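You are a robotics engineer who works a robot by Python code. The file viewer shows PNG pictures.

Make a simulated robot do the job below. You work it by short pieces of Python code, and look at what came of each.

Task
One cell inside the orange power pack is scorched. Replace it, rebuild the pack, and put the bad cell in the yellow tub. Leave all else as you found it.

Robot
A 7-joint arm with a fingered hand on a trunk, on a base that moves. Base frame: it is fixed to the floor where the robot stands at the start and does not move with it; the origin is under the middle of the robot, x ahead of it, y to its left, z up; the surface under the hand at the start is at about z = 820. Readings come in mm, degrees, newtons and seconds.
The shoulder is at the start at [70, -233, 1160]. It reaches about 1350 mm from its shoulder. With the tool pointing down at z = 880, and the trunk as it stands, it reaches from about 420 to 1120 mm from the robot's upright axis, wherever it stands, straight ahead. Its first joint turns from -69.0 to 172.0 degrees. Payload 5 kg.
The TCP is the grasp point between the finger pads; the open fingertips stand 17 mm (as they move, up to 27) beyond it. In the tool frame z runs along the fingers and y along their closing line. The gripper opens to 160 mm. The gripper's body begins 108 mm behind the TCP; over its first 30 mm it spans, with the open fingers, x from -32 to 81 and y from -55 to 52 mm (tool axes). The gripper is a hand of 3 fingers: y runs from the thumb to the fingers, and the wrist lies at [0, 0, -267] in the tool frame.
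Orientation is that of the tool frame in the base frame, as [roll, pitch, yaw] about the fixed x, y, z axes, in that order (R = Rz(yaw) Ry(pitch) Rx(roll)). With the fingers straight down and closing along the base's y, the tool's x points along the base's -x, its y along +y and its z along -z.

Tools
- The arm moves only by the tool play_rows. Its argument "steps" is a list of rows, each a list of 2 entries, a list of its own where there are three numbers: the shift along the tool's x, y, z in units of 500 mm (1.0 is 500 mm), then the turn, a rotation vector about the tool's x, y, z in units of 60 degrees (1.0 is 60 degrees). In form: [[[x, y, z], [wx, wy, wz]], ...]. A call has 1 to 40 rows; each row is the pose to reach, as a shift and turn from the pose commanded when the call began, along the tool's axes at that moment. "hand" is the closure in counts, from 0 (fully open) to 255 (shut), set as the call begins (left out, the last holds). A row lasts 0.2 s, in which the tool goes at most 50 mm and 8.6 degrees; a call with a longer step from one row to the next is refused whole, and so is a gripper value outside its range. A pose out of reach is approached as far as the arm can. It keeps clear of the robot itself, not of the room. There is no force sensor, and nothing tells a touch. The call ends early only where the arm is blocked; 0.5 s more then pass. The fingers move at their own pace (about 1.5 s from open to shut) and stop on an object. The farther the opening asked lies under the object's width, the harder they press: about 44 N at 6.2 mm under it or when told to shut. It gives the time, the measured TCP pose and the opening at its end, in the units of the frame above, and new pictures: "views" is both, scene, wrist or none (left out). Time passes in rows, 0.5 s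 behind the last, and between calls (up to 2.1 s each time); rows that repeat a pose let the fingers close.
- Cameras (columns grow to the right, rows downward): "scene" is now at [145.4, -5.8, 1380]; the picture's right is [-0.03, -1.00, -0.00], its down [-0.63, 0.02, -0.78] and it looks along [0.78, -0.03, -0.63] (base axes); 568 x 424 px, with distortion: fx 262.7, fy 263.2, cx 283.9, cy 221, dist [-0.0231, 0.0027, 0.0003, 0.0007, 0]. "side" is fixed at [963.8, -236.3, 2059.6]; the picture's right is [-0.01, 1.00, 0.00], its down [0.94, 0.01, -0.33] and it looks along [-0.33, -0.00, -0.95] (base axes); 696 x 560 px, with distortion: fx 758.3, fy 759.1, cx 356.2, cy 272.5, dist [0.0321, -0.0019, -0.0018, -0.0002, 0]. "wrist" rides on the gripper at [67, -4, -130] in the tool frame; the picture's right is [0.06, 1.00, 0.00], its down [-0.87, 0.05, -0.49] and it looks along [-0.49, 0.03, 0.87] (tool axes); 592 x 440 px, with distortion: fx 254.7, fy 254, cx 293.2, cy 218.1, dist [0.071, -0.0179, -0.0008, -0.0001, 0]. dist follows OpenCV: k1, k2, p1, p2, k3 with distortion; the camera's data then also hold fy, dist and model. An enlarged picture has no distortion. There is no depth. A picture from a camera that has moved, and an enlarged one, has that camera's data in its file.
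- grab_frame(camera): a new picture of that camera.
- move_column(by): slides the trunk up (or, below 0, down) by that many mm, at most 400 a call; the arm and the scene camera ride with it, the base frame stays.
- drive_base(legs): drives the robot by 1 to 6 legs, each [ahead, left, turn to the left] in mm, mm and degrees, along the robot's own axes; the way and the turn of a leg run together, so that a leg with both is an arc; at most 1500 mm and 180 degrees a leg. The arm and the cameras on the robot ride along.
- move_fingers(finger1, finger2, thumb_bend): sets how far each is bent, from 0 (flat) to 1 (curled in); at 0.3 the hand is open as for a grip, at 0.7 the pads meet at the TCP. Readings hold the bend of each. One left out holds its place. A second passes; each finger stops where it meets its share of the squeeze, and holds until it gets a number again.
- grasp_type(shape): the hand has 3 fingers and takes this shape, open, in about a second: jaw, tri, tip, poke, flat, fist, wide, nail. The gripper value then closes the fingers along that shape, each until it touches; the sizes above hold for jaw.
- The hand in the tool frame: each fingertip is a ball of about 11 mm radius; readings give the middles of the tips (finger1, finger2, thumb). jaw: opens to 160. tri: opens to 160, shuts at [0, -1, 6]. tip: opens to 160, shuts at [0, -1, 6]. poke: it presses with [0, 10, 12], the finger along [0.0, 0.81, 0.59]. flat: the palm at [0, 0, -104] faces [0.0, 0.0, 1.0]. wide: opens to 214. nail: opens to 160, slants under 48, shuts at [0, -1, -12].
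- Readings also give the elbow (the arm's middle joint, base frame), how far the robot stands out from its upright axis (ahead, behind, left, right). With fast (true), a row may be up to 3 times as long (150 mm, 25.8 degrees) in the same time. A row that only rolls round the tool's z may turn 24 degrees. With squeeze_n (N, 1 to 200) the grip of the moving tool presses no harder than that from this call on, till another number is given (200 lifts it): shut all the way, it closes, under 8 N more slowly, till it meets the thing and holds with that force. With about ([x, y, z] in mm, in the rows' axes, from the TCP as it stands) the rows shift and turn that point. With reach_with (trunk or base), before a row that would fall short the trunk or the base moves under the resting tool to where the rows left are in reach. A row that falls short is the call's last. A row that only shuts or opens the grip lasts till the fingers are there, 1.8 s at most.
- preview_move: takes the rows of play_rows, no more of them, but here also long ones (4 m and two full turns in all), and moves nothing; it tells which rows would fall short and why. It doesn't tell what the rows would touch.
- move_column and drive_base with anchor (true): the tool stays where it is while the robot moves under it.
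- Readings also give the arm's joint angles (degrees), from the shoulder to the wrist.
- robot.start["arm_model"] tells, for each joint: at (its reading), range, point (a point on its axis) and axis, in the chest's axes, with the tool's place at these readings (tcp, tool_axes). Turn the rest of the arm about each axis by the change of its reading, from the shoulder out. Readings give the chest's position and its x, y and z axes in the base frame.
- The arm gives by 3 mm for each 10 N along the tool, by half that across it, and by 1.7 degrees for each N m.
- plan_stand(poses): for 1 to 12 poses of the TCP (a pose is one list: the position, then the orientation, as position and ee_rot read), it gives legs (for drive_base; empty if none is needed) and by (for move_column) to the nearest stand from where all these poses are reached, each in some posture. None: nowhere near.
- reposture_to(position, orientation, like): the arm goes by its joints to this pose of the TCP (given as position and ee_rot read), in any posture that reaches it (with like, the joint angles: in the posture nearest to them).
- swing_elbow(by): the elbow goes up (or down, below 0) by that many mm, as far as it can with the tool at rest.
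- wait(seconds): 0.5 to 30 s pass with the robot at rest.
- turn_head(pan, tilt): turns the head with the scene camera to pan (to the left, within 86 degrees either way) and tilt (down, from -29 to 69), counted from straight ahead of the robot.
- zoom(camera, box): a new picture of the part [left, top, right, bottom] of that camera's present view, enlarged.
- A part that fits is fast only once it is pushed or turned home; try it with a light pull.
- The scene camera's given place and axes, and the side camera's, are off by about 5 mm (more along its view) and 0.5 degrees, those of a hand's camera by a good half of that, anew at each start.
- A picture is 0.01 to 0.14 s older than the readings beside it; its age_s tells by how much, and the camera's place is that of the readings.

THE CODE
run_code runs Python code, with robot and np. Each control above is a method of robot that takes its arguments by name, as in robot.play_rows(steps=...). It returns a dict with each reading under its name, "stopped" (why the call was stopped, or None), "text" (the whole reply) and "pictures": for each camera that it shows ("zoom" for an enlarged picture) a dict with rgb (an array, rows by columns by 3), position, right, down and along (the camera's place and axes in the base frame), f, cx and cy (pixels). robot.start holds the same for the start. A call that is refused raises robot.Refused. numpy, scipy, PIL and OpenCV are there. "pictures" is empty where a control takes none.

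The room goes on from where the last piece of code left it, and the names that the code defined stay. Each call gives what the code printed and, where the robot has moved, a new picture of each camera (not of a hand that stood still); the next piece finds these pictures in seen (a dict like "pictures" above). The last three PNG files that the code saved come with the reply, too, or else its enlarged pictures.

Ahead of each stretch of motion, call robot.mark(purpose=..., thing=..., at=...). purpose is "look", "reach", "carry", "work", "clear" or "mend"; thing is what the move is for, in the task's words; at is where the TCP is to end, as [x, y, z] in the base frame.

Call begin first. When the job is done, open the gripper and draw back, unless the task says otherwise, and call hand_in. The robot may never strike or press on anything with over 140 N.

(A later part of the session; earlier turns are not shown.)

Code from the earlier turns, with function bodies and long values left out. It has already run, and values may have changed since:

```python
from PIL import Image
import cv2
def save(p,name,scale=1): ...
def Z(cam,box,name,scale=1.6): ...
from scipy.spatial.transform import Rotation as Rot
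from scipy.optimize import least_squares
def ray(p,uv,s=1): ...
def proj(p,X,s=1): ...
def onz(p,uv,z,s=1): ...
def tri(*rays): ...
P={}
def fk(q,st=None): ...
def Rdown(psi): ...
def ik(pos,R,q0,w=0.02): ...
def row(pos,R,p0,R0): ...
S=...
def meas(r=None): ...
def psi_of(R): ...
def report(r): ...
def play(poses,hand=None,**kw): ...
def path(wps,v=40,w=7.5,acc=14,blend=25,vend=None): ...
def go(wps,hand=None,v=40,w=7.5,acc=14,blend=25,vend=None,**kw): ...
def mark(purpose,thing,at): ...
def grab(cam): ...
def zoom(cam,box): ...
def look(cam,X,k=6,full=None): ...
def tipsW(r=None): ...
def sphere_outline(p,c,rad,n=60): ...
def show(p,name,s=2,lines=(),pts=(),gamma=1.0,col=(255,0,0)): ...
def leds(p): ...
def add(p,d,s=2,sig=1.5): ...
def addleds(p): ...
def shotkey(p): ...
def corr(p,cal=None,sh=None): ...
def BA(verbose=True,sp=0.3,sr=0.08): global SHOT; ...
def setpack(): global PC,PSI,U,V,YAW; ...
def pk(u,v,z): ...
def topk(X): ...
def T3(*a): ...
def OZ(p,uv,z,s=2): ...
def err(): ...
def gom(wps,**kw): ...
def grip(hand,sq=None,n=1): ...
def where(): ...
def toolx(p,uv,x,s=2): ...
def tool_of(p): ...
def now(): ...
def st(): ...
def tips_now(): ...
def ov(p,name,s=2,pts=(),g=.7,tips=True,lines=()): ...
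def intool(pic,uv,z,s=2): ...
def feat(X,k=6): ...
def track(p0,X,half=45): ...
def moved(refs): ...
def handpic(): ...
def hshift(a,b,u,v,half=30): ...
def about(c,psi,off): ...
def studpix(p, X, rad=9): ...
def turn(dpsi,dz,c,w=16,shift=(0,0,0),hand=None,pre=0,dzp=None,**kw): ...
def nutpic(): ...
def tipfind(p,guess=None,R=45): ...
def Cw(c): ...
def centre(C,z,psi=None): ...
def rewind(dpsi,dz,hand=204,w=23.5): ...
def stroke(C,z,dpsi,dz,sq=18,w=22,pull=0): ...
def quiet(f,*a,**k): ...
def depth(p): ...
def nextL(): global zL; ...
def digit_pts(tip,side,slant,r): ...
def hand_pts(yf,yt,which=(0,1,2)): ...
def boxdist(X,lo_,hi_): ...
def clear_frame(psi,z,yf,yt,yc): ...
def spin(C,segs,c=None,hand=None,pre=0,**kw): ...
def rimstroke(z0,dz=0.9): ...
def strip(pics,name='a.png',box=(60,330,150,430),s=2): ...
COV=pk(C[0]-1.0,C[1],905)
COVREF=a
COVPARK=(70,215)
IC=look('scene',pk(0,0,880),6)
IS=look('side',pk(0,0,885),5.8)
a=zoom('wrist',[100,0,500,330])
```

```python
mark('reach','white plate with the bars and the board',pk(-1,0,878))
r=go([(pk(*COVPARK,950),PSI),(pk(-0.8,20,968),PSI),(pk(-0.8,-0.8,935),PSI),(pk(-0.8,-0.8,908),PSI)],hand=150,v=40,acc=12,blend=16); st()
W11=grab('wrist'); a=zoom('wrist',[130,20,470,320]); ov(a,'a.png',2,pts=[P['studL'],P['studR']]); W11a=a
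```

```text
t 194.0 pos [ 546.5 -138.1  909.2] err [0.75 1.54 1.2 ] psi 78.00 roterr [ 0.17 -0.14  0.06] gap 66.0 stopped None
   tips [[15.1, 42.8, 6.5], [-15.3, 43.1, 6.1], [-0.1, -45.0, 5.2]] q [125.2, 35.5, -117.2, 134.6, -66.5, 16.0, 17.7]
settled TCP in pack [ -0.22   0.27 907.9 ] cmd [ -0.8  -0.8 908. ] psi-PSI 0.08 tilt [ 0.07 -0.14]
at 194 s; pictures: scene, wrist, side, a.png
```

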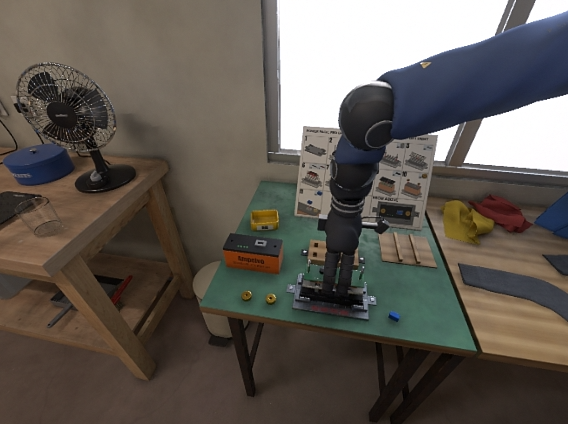

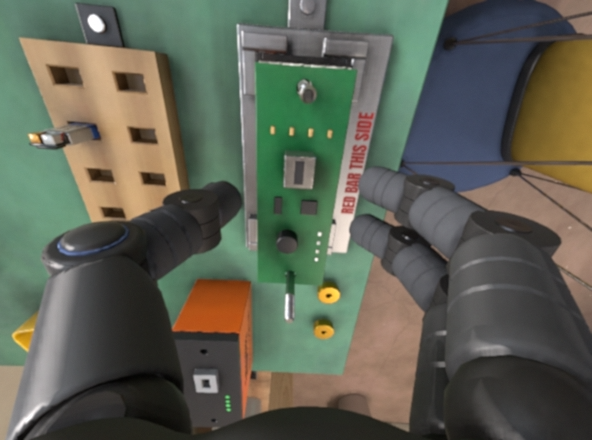

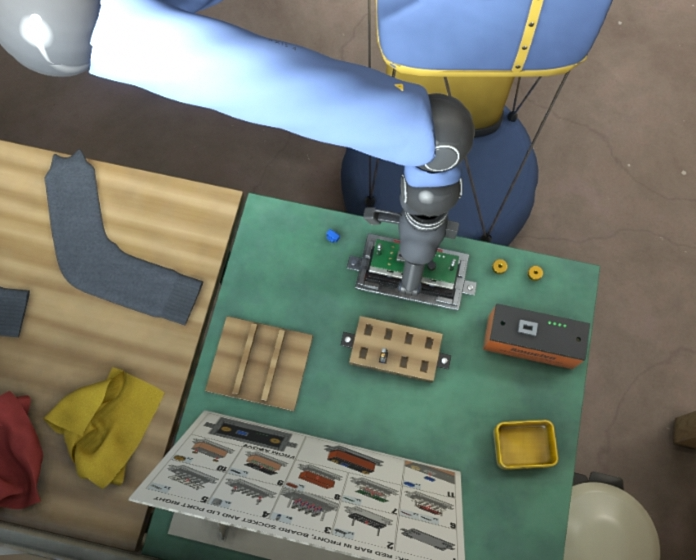

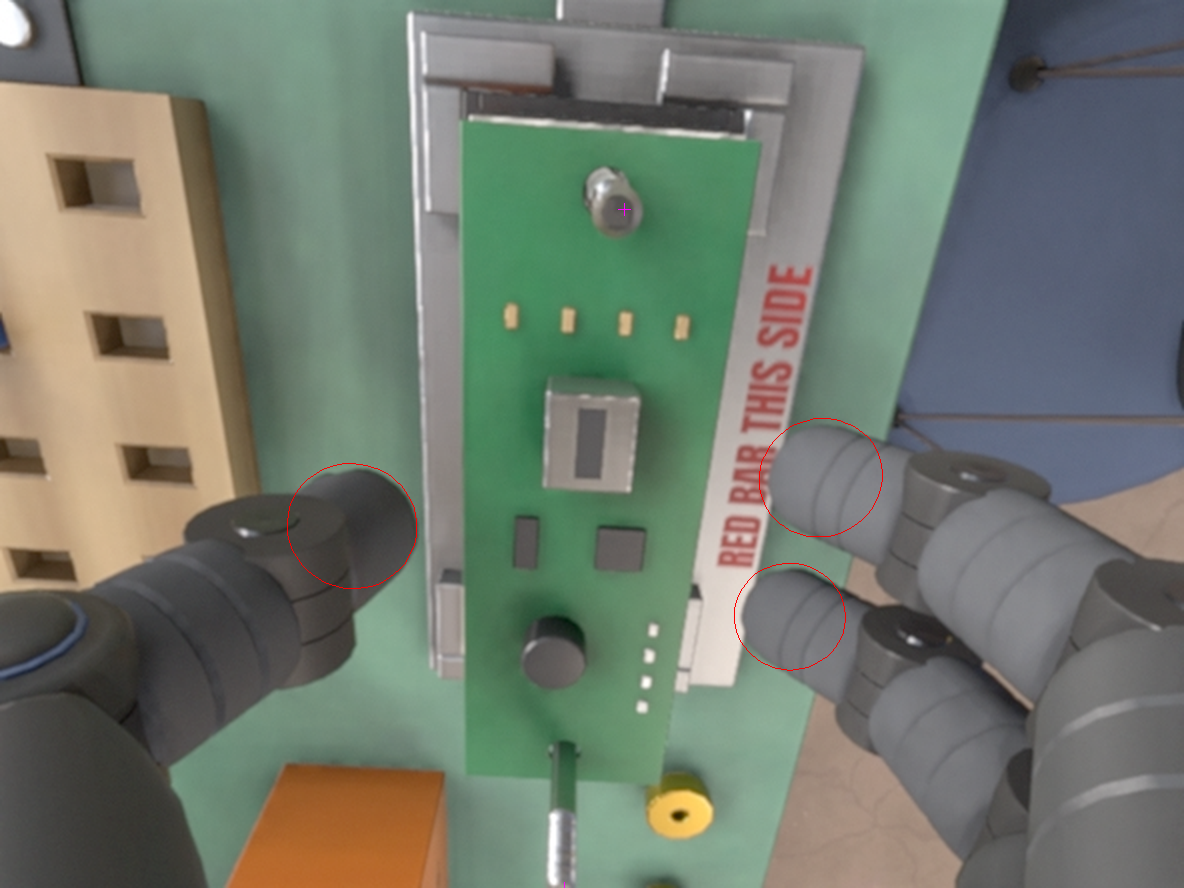

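```python
print('held lid',np.array([intool(COVREF,uv,-15) for uv in ((398,100),(836,134),(684,863),(437,852))]))
for z in (11.5,12.5,13.5):
    cs=np.array([intool(W11a,uv,z) for uv in ((461,120),(761,142),(660,783),(466,774))]); print(cs.mean(0),np.ptp(cs,axis=0))
print(cs,'comb end',intool(W11a,(468,115),32.5),intool(W11a,(745,135),32.5))
C=Cw(cs.mean(0)); print(C)
STK=pk(C[0]-1.3,C[1],877.9)
r=go([(STK,PSI)],hand=160,v=14,acc=5); st()
a=look('scene',pk(-15,0,872),6); ov(a,'a.png',2,g=.7)
```

```text
held lid [[ 74.71 -31.19 -15.  ]
 [ 74.64  28.59 -15.  ]
 [-74.09  28.57 -15.  ]
 [-74.29 -30.72 -15.  ]]
[ 0.15 -0.73 11.5 ] [137.51  47.84   0.  ]
[-0.32 -0.69 12.5 ] [138.48  48.18   0.  ]
[-0.79 -0.65 13.5 ] [139.46  48.52   0.  ]
[[ 68.84 -24.88  13.5 ]
 [ 68.88  23.27  13.5 ]
 [-70.3   23.64  13.5 ]
 [-70.58 -24.64  13.5 ]] comb end [ 69.99 -26.08  32.5 ] [70.09 24.1  32.5 ]
[ -0.15  -0.01 908.  ]
t 195.2 pos [ 544.8 -137.8  880.2] err [-0.48  0.93  2.3 ] psi 78.00 roterr [ 0.17 -0.14  0.06] gap 59.6 stopped None
   tips [[15.0, 40.1, 6.3], [-15.4, 40.1, 6.1], [0.4, -42.0, 4.8]] q [122.8, 34.8, -118.7, 134.8, -65.4, 12.5, 18.1]
settled TCP in pack [ -1.87   1.64 879.53] cmd [ -1.45  -0.01 877.9 ] psi-PSI 0.05 tilt [ 0.1  -0.07]
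at 195 s; pictures: scene, wrist, side, a.png
```

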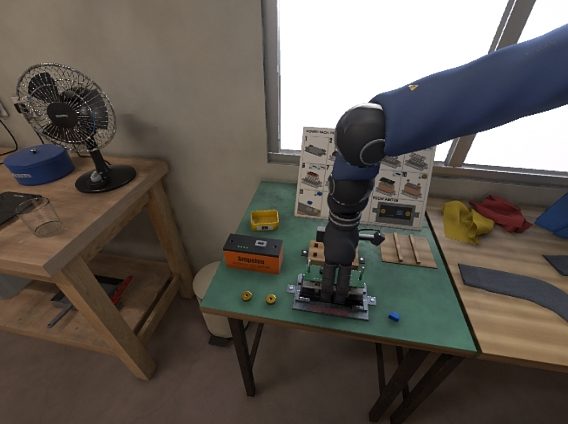

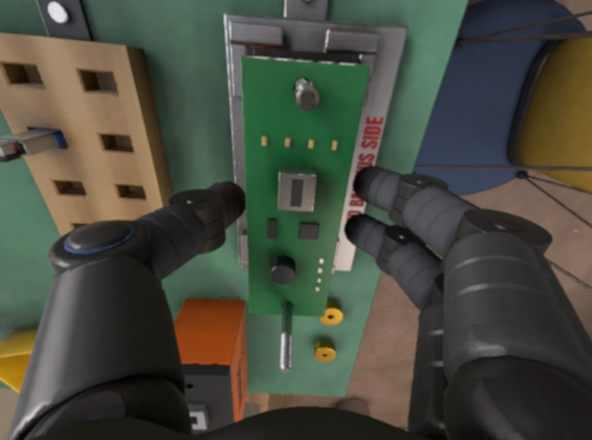

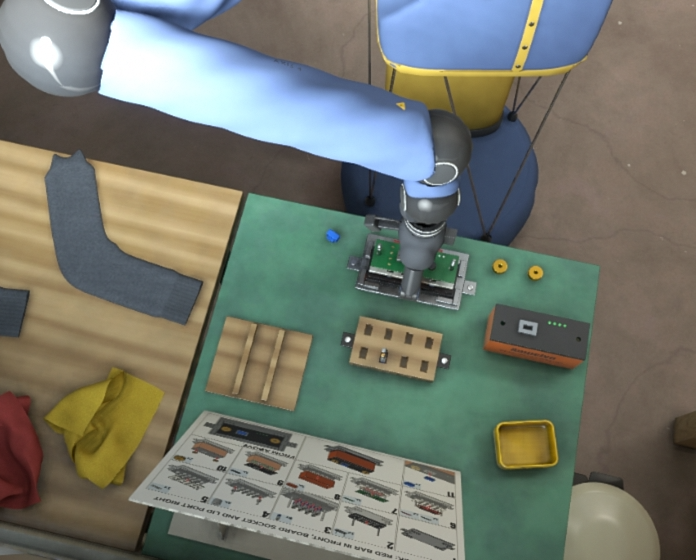

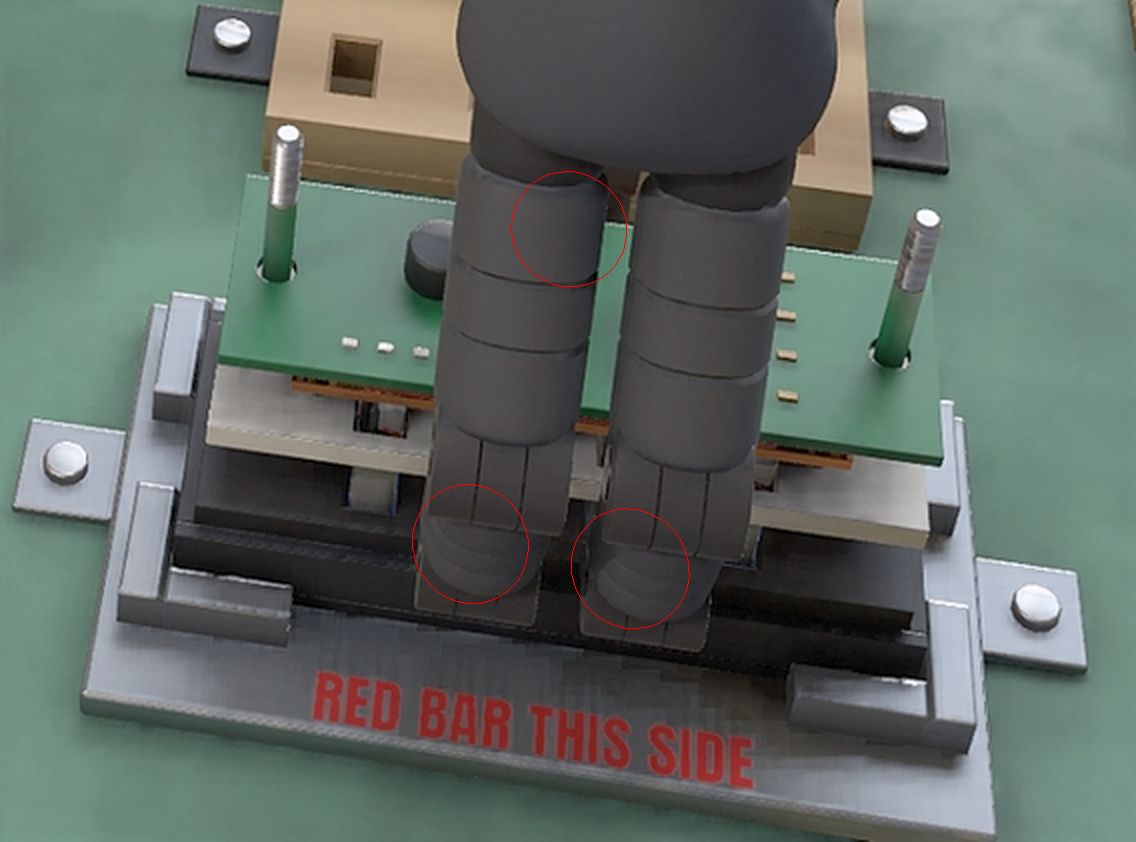

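```python
def corner_refine(p,uv,s=2,w=5):
    g=cv2.cvtColor(p['rgb'],cv2.COLOR_RGB2GRAY).astype(np.float32); c=np.array([[(np.array(uv)+.5)/s-.5]],np.float32)
    return cv2.cornerSubPix(g,c,(w,w),(-1,-1),(3,30,.01))[0,0]
def pnp(obs,flat=False,x0=None):
    """obs: (picture, uv at scale s, model point in the part's frame (tool axes), s). gives the part's pose in the tool frame"""
    rays=[]
    for p,uv,X,s in obs:
        o,d=ray(corr(p,sh=np.zeros(6)),uv,s); tp,tR=tool_of(p); rays.append((tR.T@(o-tp),tR.T@d,np.array(X,float)))
    def f(x):
        R=Rot.from_rotvec(np.radians(x[3:])).as_matrix()
        r=[np.cross(R@X+x[:3]-o,d) for o,d,X in rays]
        return np.r_[np.ravel(r),x[3:5]*(10 if flat else 0.01)]
    s=least_squares(f,np.zeros(6) if x0 is None else x0); return s.x,np.abs(s.fun).max()
def quad(p,X,name,k=6):
    """enlarged pictures round the world points X, side by side with 1:1 crops"""
    full=grab(p); out=[]; tiles=[]
    for x in X:
        z=look(p,x,k,full); u,v=np.round(proj(corr(z),x)[0]).astype(int); H,W=z['rgb'].shape[:2]
        u=int(np.clip(u,70,W-70));v=int(np.clip(v,70,H-70)); z=dict(z); z['rgb']=z['rgb'][v-70:v+70,u-70:u+70]; z['cx']-=u-70; z['cy']-=v-70; out.append(z); tiles.append(z['rgb'])
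    a=np.hstack(tiles); a=(255*(a/255.)**.75).astype(np.uint8); Image.fromarray(a).resize((a.shape[1]*2,280),Image.LANCZOS).save(name); return out
BQ=quad('wrist',[pk(24,-69,896),pk(-24,-69,896),pk(-24,69,896),pk(24,69,896)],'a.png',3)
```

```text
at 195 s; pictures: a.png
```

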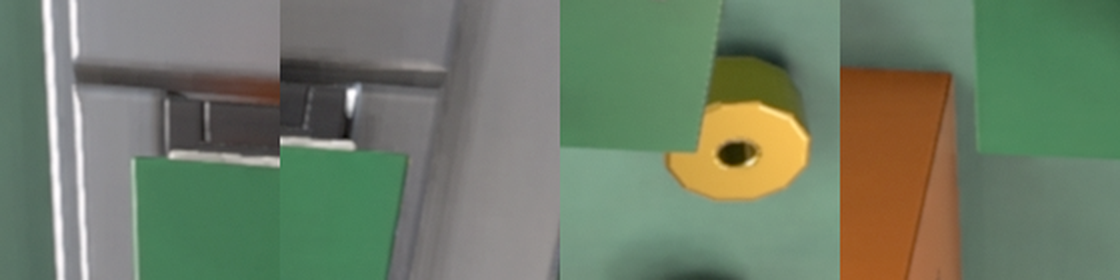

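```python
BM=[(69,-24,0),(69,24,0),(-69,24,0),(-69,-24,0)]
def fit(Q,uvs,M,flat=False): return pnp([(q,(uv[0]-280*i,uv[1]),m,2) for i,(q,uv,m) in enumerate(zip(Q,uvs,M)) if uv is not None],flat)
uvs=[(133,157),(409,154),(697,153),(977,153)]
print(fit(BQ,uvs,BM),fit(BQ,uvs,BM,True))
print(intool(BQ[0],(169,151),3),intool(BQ[1],(354-280,141),3))
```

```text
(array([  0.77,  -2.32, -16.86,  -0.02,  -0.29,  -0.02]), np.float64(0.05638655905432133)) (array([  0.73,  -2.33, -17.12,  -0.  ,  -0.  ,  -0.03]), np.float64(0.13589391481855628))
[ 70.8  -27.19   3.  ] [70.95 22.33  3.  ]
at 195 s; pictures: none, as the robot has not moved
```

```python
STK=STK+0.8*U-0.4*V
r=play([(STK,S['R'])]*2,255,squeeze_n=10)
BQ=quad('wrist',[pk(24,-69,896),pk(-24,-69,896),pk(-24,69,896),pk(24,69,896)],'b.png',3)
mark('carry','white plate with the bars and the board: lift off and set on the rails',pk(168,-214.5,841))
r=go([(STK+[0,0,12],PSI)],v=3,acc=2); st()
a=look('scene',pk(-15,0,872),6); ov(a,'a.png',2,g=.7,tips=False)
a=look('side',pk(10,0,880),5.8); ov(a,'c.png',1.6,g=.7,tips=False)
```

```text
t 196.8 pos [ 546.1 -138.   878.1] err [0.12 1.29 0.2 ] psi 78.00 roterr [ 0.17 -0.14  0.06] gap 46.5 stopped None
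   tips [[14.9, 33.6, 5.2], [-15.2, 32.9, 5.8], [-0.8, -35.2, 4.9]] q [122.7, 34.9, -118.8, 134.7, -65.4, 12.4, 17.8]
t 198.6 pos [ 545.4 -138.1  890.1] err [-0.58  1.19  0.2 ] psi 78.00 roterr [ 0.2  -0.04  0.06] gap 46.5 stopped None
   tips [[14.9, 33.6, 5.2], [-15.2, 32.9, 5.8], [-0.8, -35.2, 4.9]] q [123.5, 35.3, -118.2, 134.6, -65.9, 13.7, 17.7]
settled TCP in pack [  0.19  -0.19 888.87] cmd [ -0.65  -0.41 889.9 ] psi-PSI 0.03 tilt [-0.03 -0.07]
at 199 s; pictures: scene, wrist, side, b.png, a.png, c.png
```

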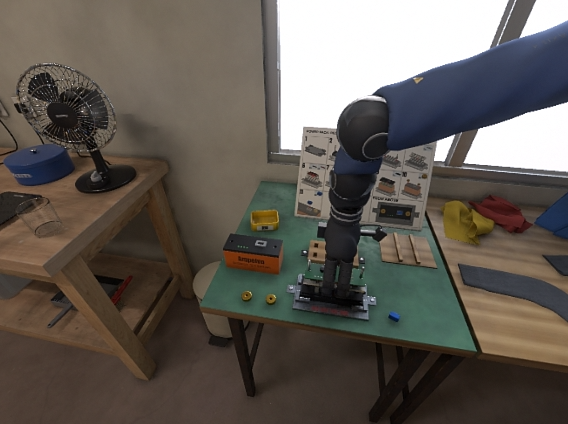

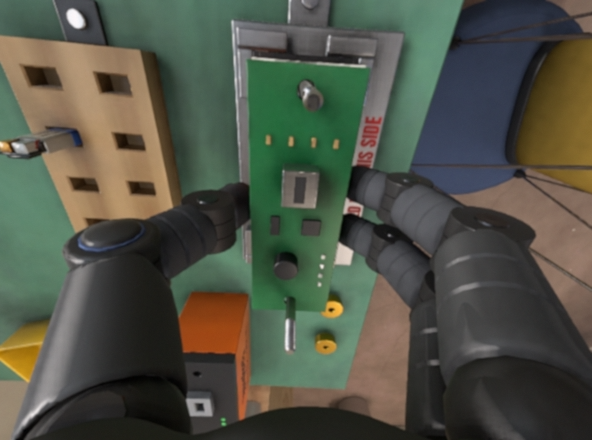

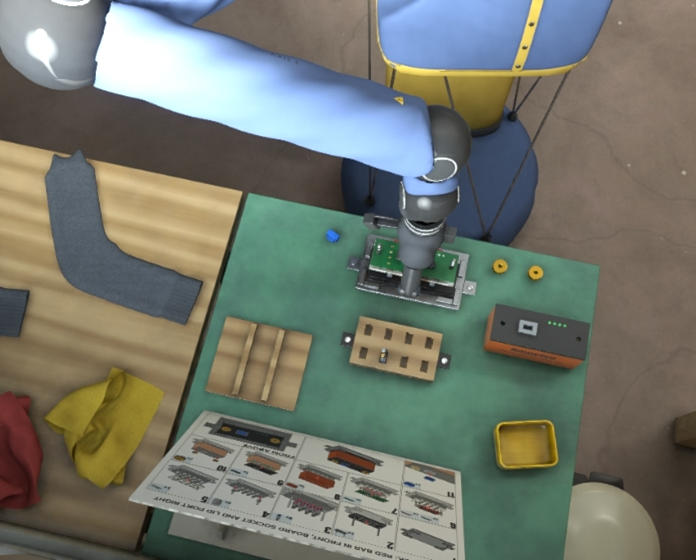

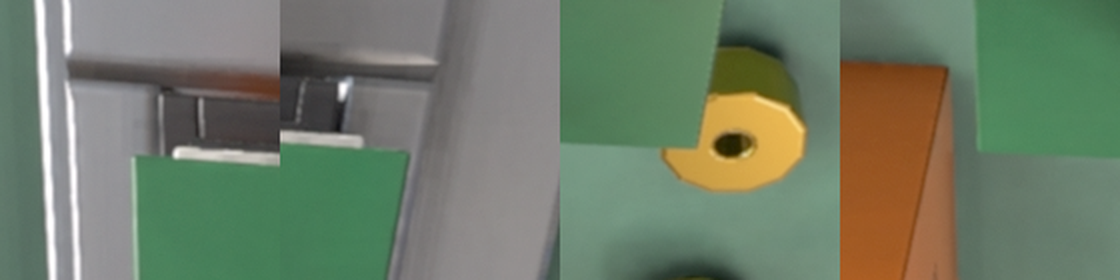

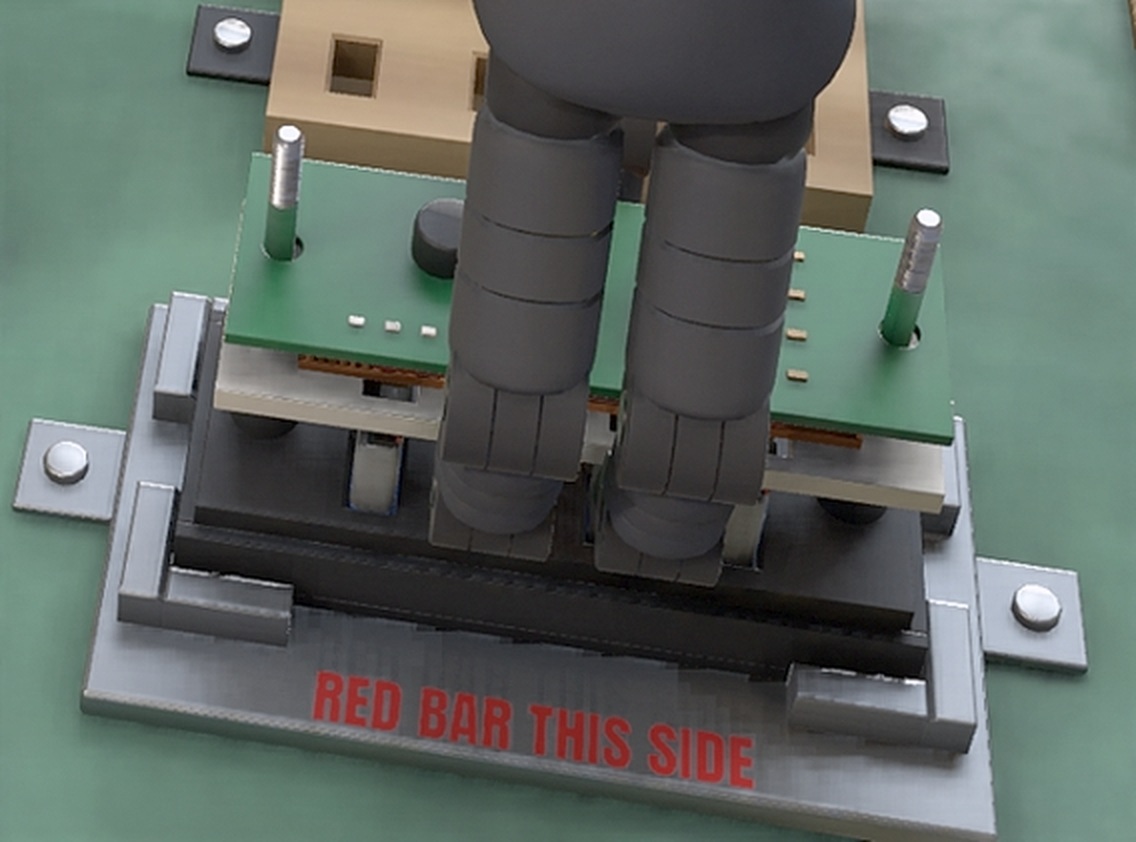

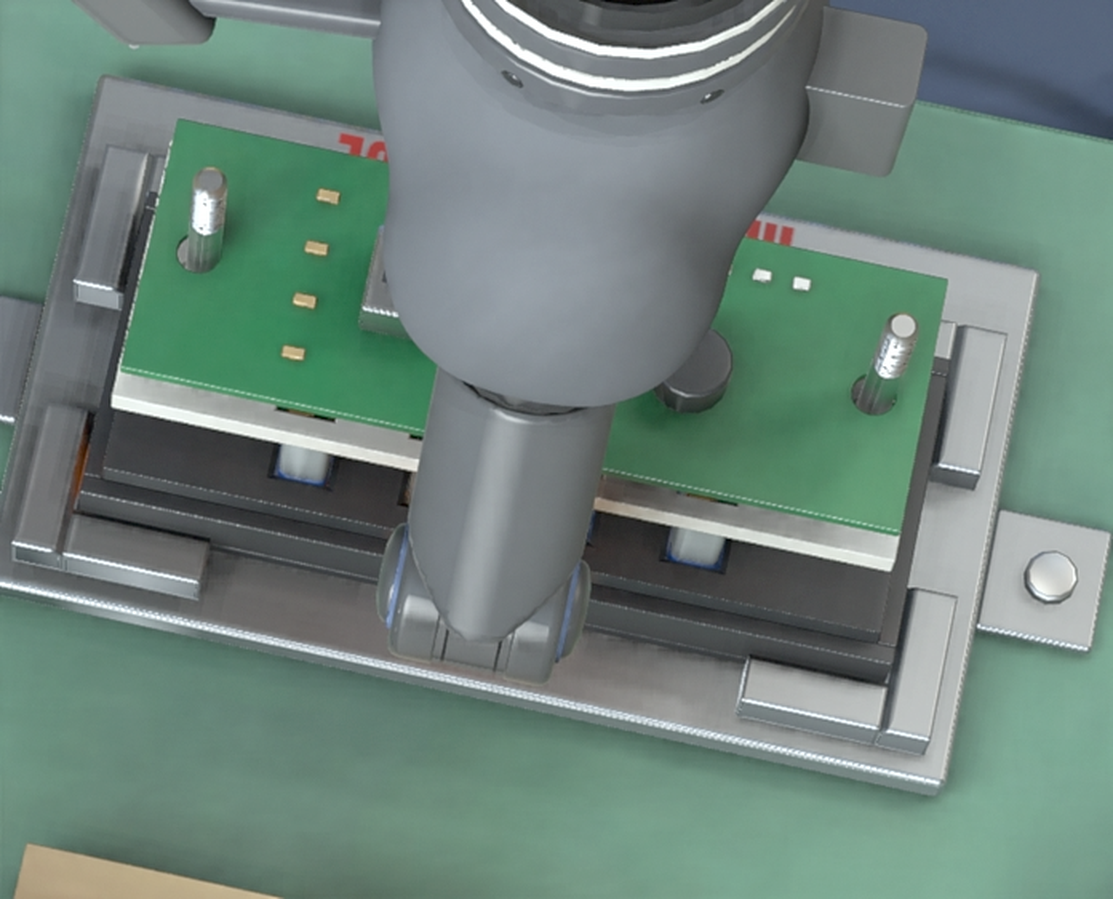

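```python
STK=STK+0.5*V
r=go([(STK+[0,0,78],PSI)],v=8,acc=3); st()
a=zoom('wrist',[130,20,470,320]); ov(a,'a.png',2,tips=False); STKREF=a
a=look('scene',pk(-5,0,890),5); ov(a,'b.png',2,g=.7,tips=False)
```

```text
t 201.1 pos [ 546.4 -136.5  958.6] err [0.32 2.3  2.7 ] psi 78.00 roterr [ 0.17 -0.14  0.06] gap 46.5 stopped None
   tips [[14.9, 33.6, 5.2], [-15.2, 32.9, 5.8], [-0.8, -35.2, 4.9]] q [129.2, 36.2, -114.8, 133.9, -68.2, 21.8, 17.2]
settled TCP in pack [ -0.53   2.61 957.59] cmd [ -0.65   0.09 955.9 ] psi-PSI 0.02 tilt [ 0.05 -0.19]
at 201 s; pictures: scene, wrist, side, a.png, b.png
```

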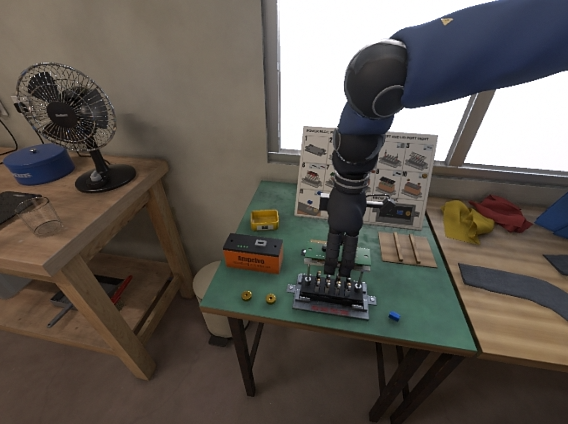

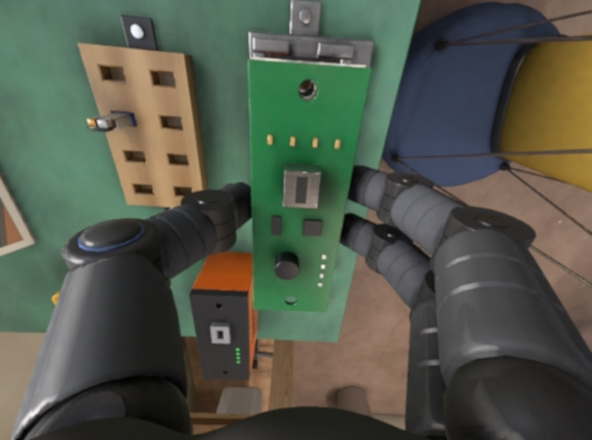

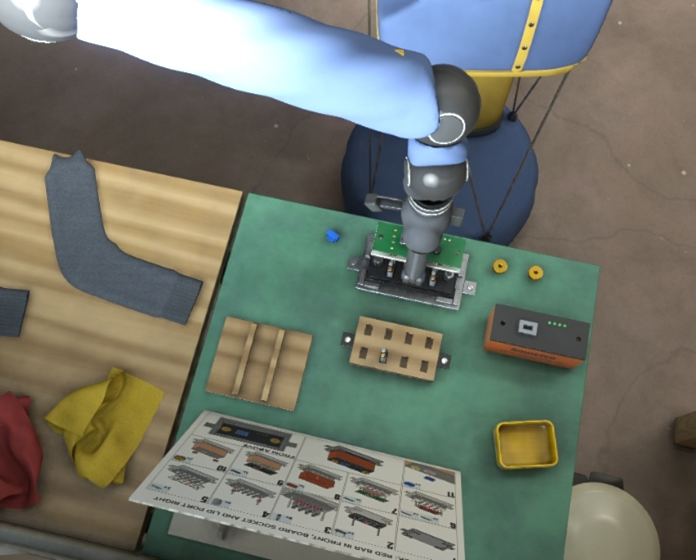

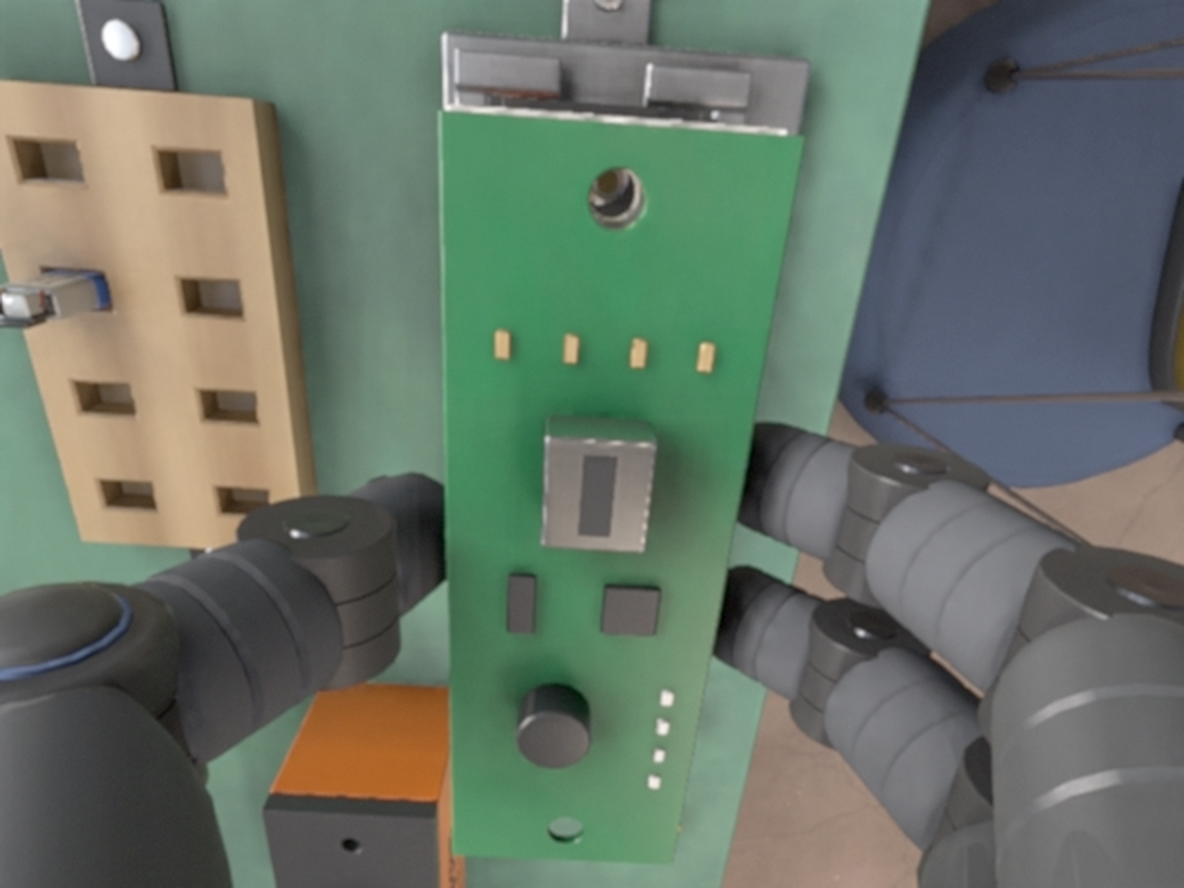

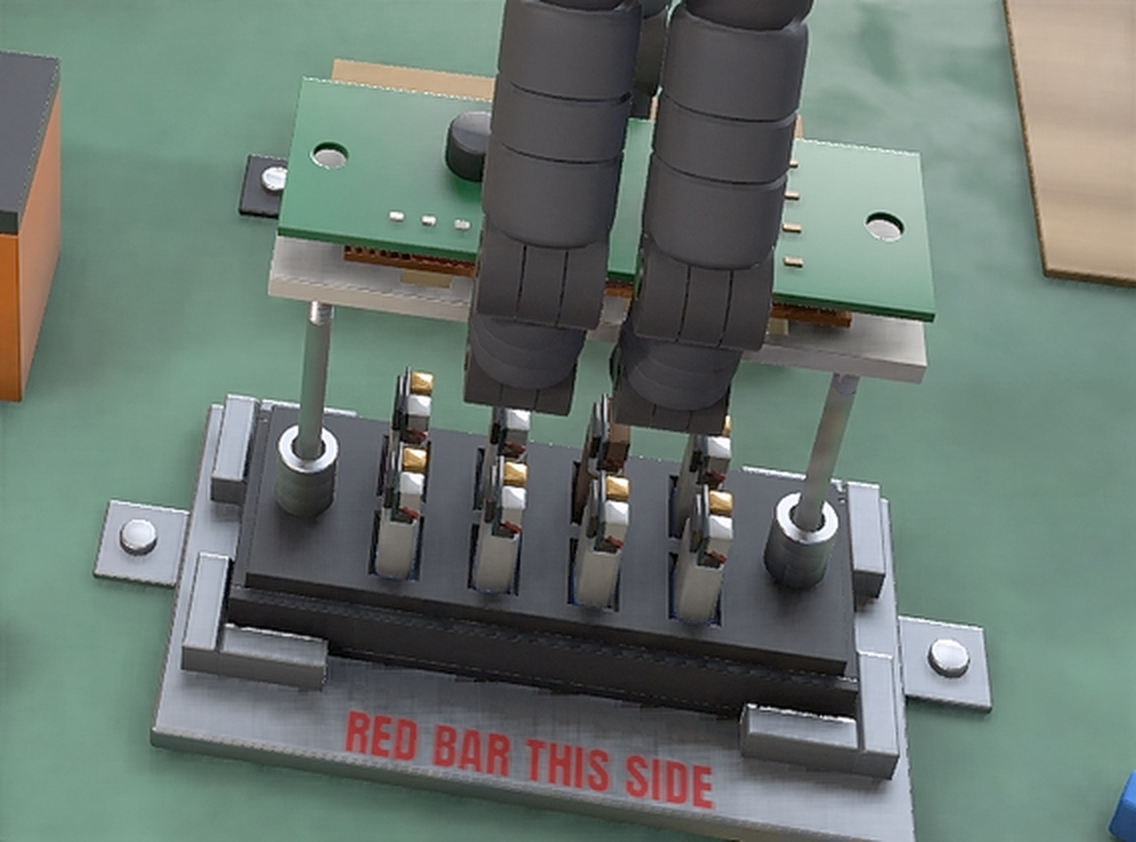

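```python
STKPARK=(166.5,-215)
r=go([(STK+[0,0,96],PSI),(pk(*STKPARK,965),PSI),(pk(*STKPARK,846),PSI)],v=30,acc=7,blend=16,vend=5); st()
a=zoom('wrist',[130,20,470,320]); ov(a,'a.png',1.5,tips=False)
a=look('scene',pk(160,-215,840),6); ov(a,'b.png',1.6,g=.7,tips=False)
CS=look('side',pk(0,0,870),6); ov(CS,'c.png',2,g=.7,tips=False)
```

```text
t 205.3 pos [ 665.  -381.7  846.4] err [0.42 2.38 0.4 ] psi 78.00 roterr [ 0.17 -0.14  0.06] gap 46.3 stopped None
   tips [[14.9, 33.6, 5.2], [-15.2, 32.9, 5.8], [-0.8, -35.2, 4.9]] q [125.1, 53.9, -131.5, 117.0, -70.4, 12.0, -20.1]
settled TCP in pack [ 167.35 -214.82  846.01] cmd [ 166.5 -215.   846. ] psi-PSI 0.06 tilt [-0.01 -0.09]
at 205 s; pictures: scene, wrist, side, a.png, b.png, c.png
```

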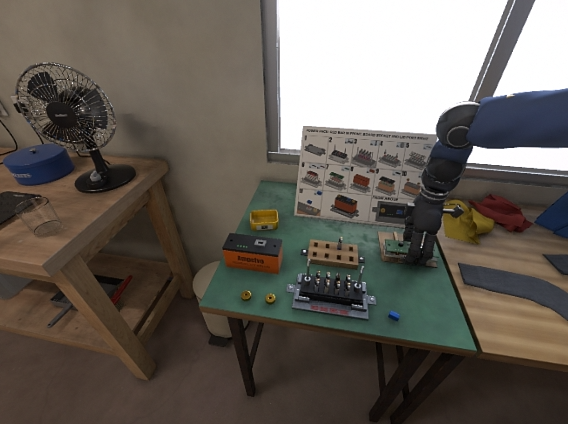

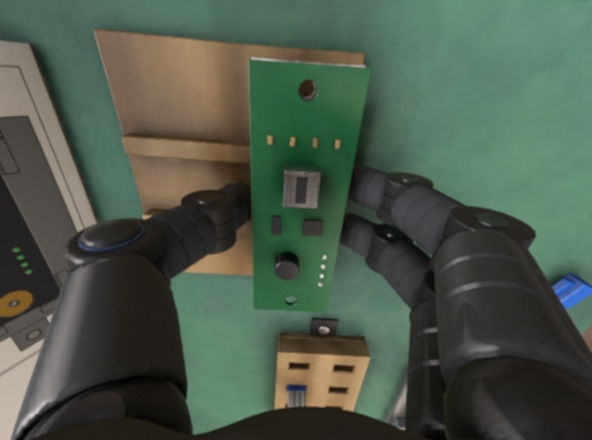

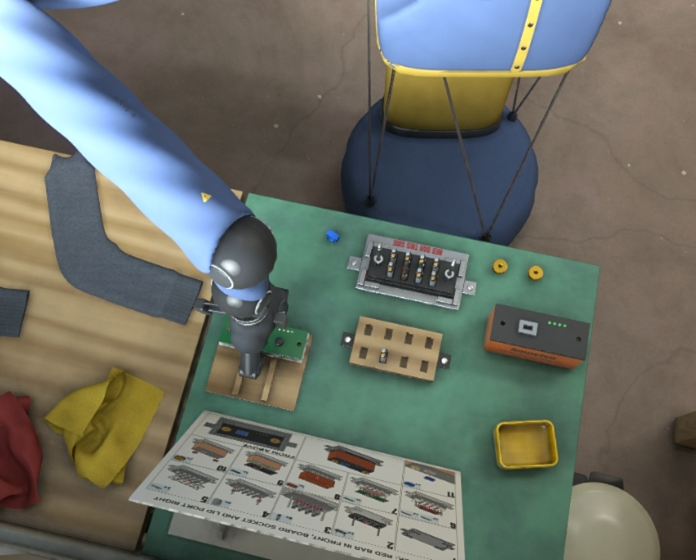

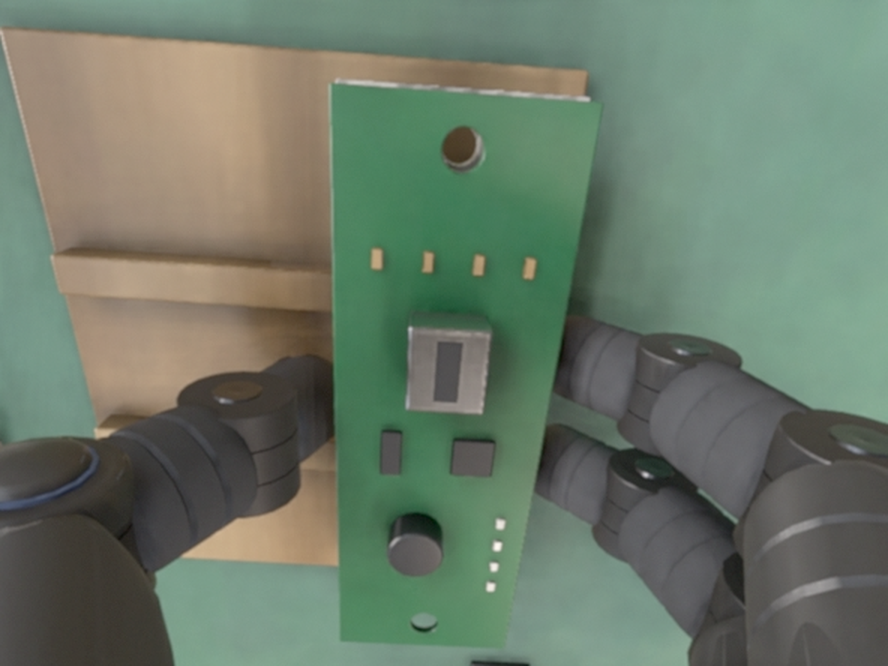

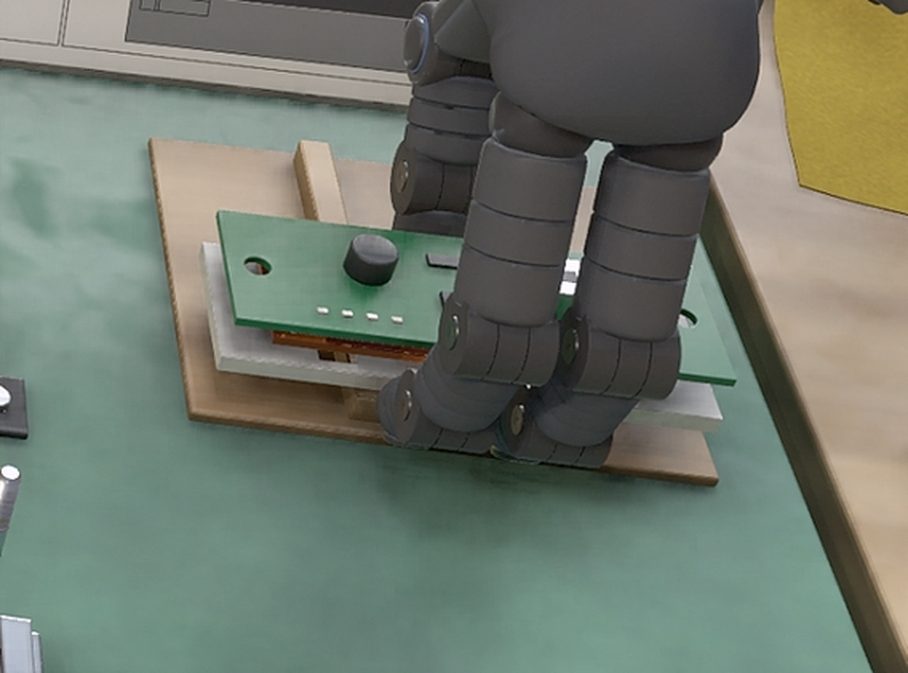

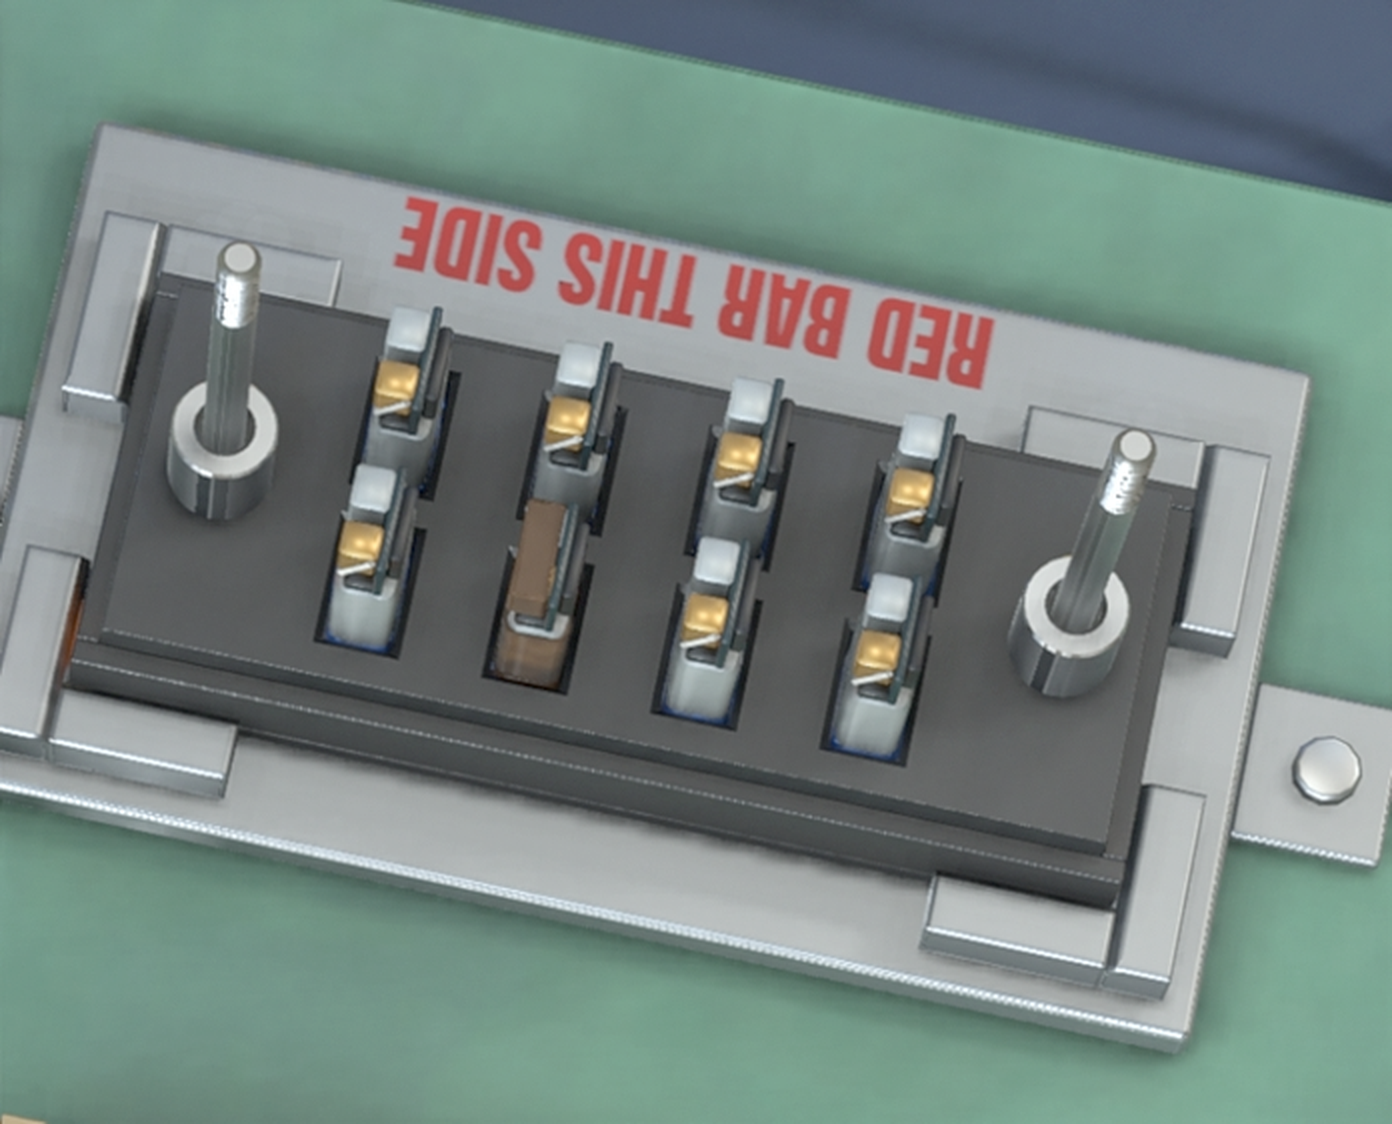

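```python
r=go([(pk(*STKPARK,839.8),PSI)],v=1.8,acc=2,squeeze_n=5); st()
a0=zoom('wrist',[130,20,470,320])
mark('clear','white plate with the bars and the board',pk(*STKPARK,900))
r=grip(158)
a=zoom('wrist',[130,20,470,320]); Image.fromarray(np.hstack([a0['rgb'],a['rgb']])).save('a.png'); STKREL=a
CC_=look('scene',pk(0,0,872),6); ov(CC_,'b.png',2,g=.7,tips=False)
```

```text
t 206.4 pos [ 664.4 -382.2  842.5] err [-0.18  1.88  2.7 ] psi 78.00 roterr [ 0.15 -0.24  0.06] gap 45.5 stopped None
   tips [[14.9, 33.6, 5.2], [-15.2, 32.9, 5.8], [-0.2, -36.4, 4.7]] q [124.6, 54.0, -131.5, 117.2, -70.1, 11.4, -19.8]
settled TCP in pack [ 167.25 -212.97  840.83] cmd [ 166.5 -215.   839.8] psi-PSI -0.06 tilt [-0.12 -0.33]
t 207.6 pos [ 663.  -382.1  842. ] err [-1.58  1.98  2.2 ] psi 78.00 roterr [ 0.15 -0.24  0.06] gap 62.2 stopped None
   tips [[15.1, 40.5, 7.3], [-15.2, 39.9, 5.8], [0.3, -44.3, 5.1]] q [124.5, 54.0, -131.5, 117.2, -70.1, 11.3, -19.9]
at 208 s; pictures: scene, wrist, side, a.png, b.png
```

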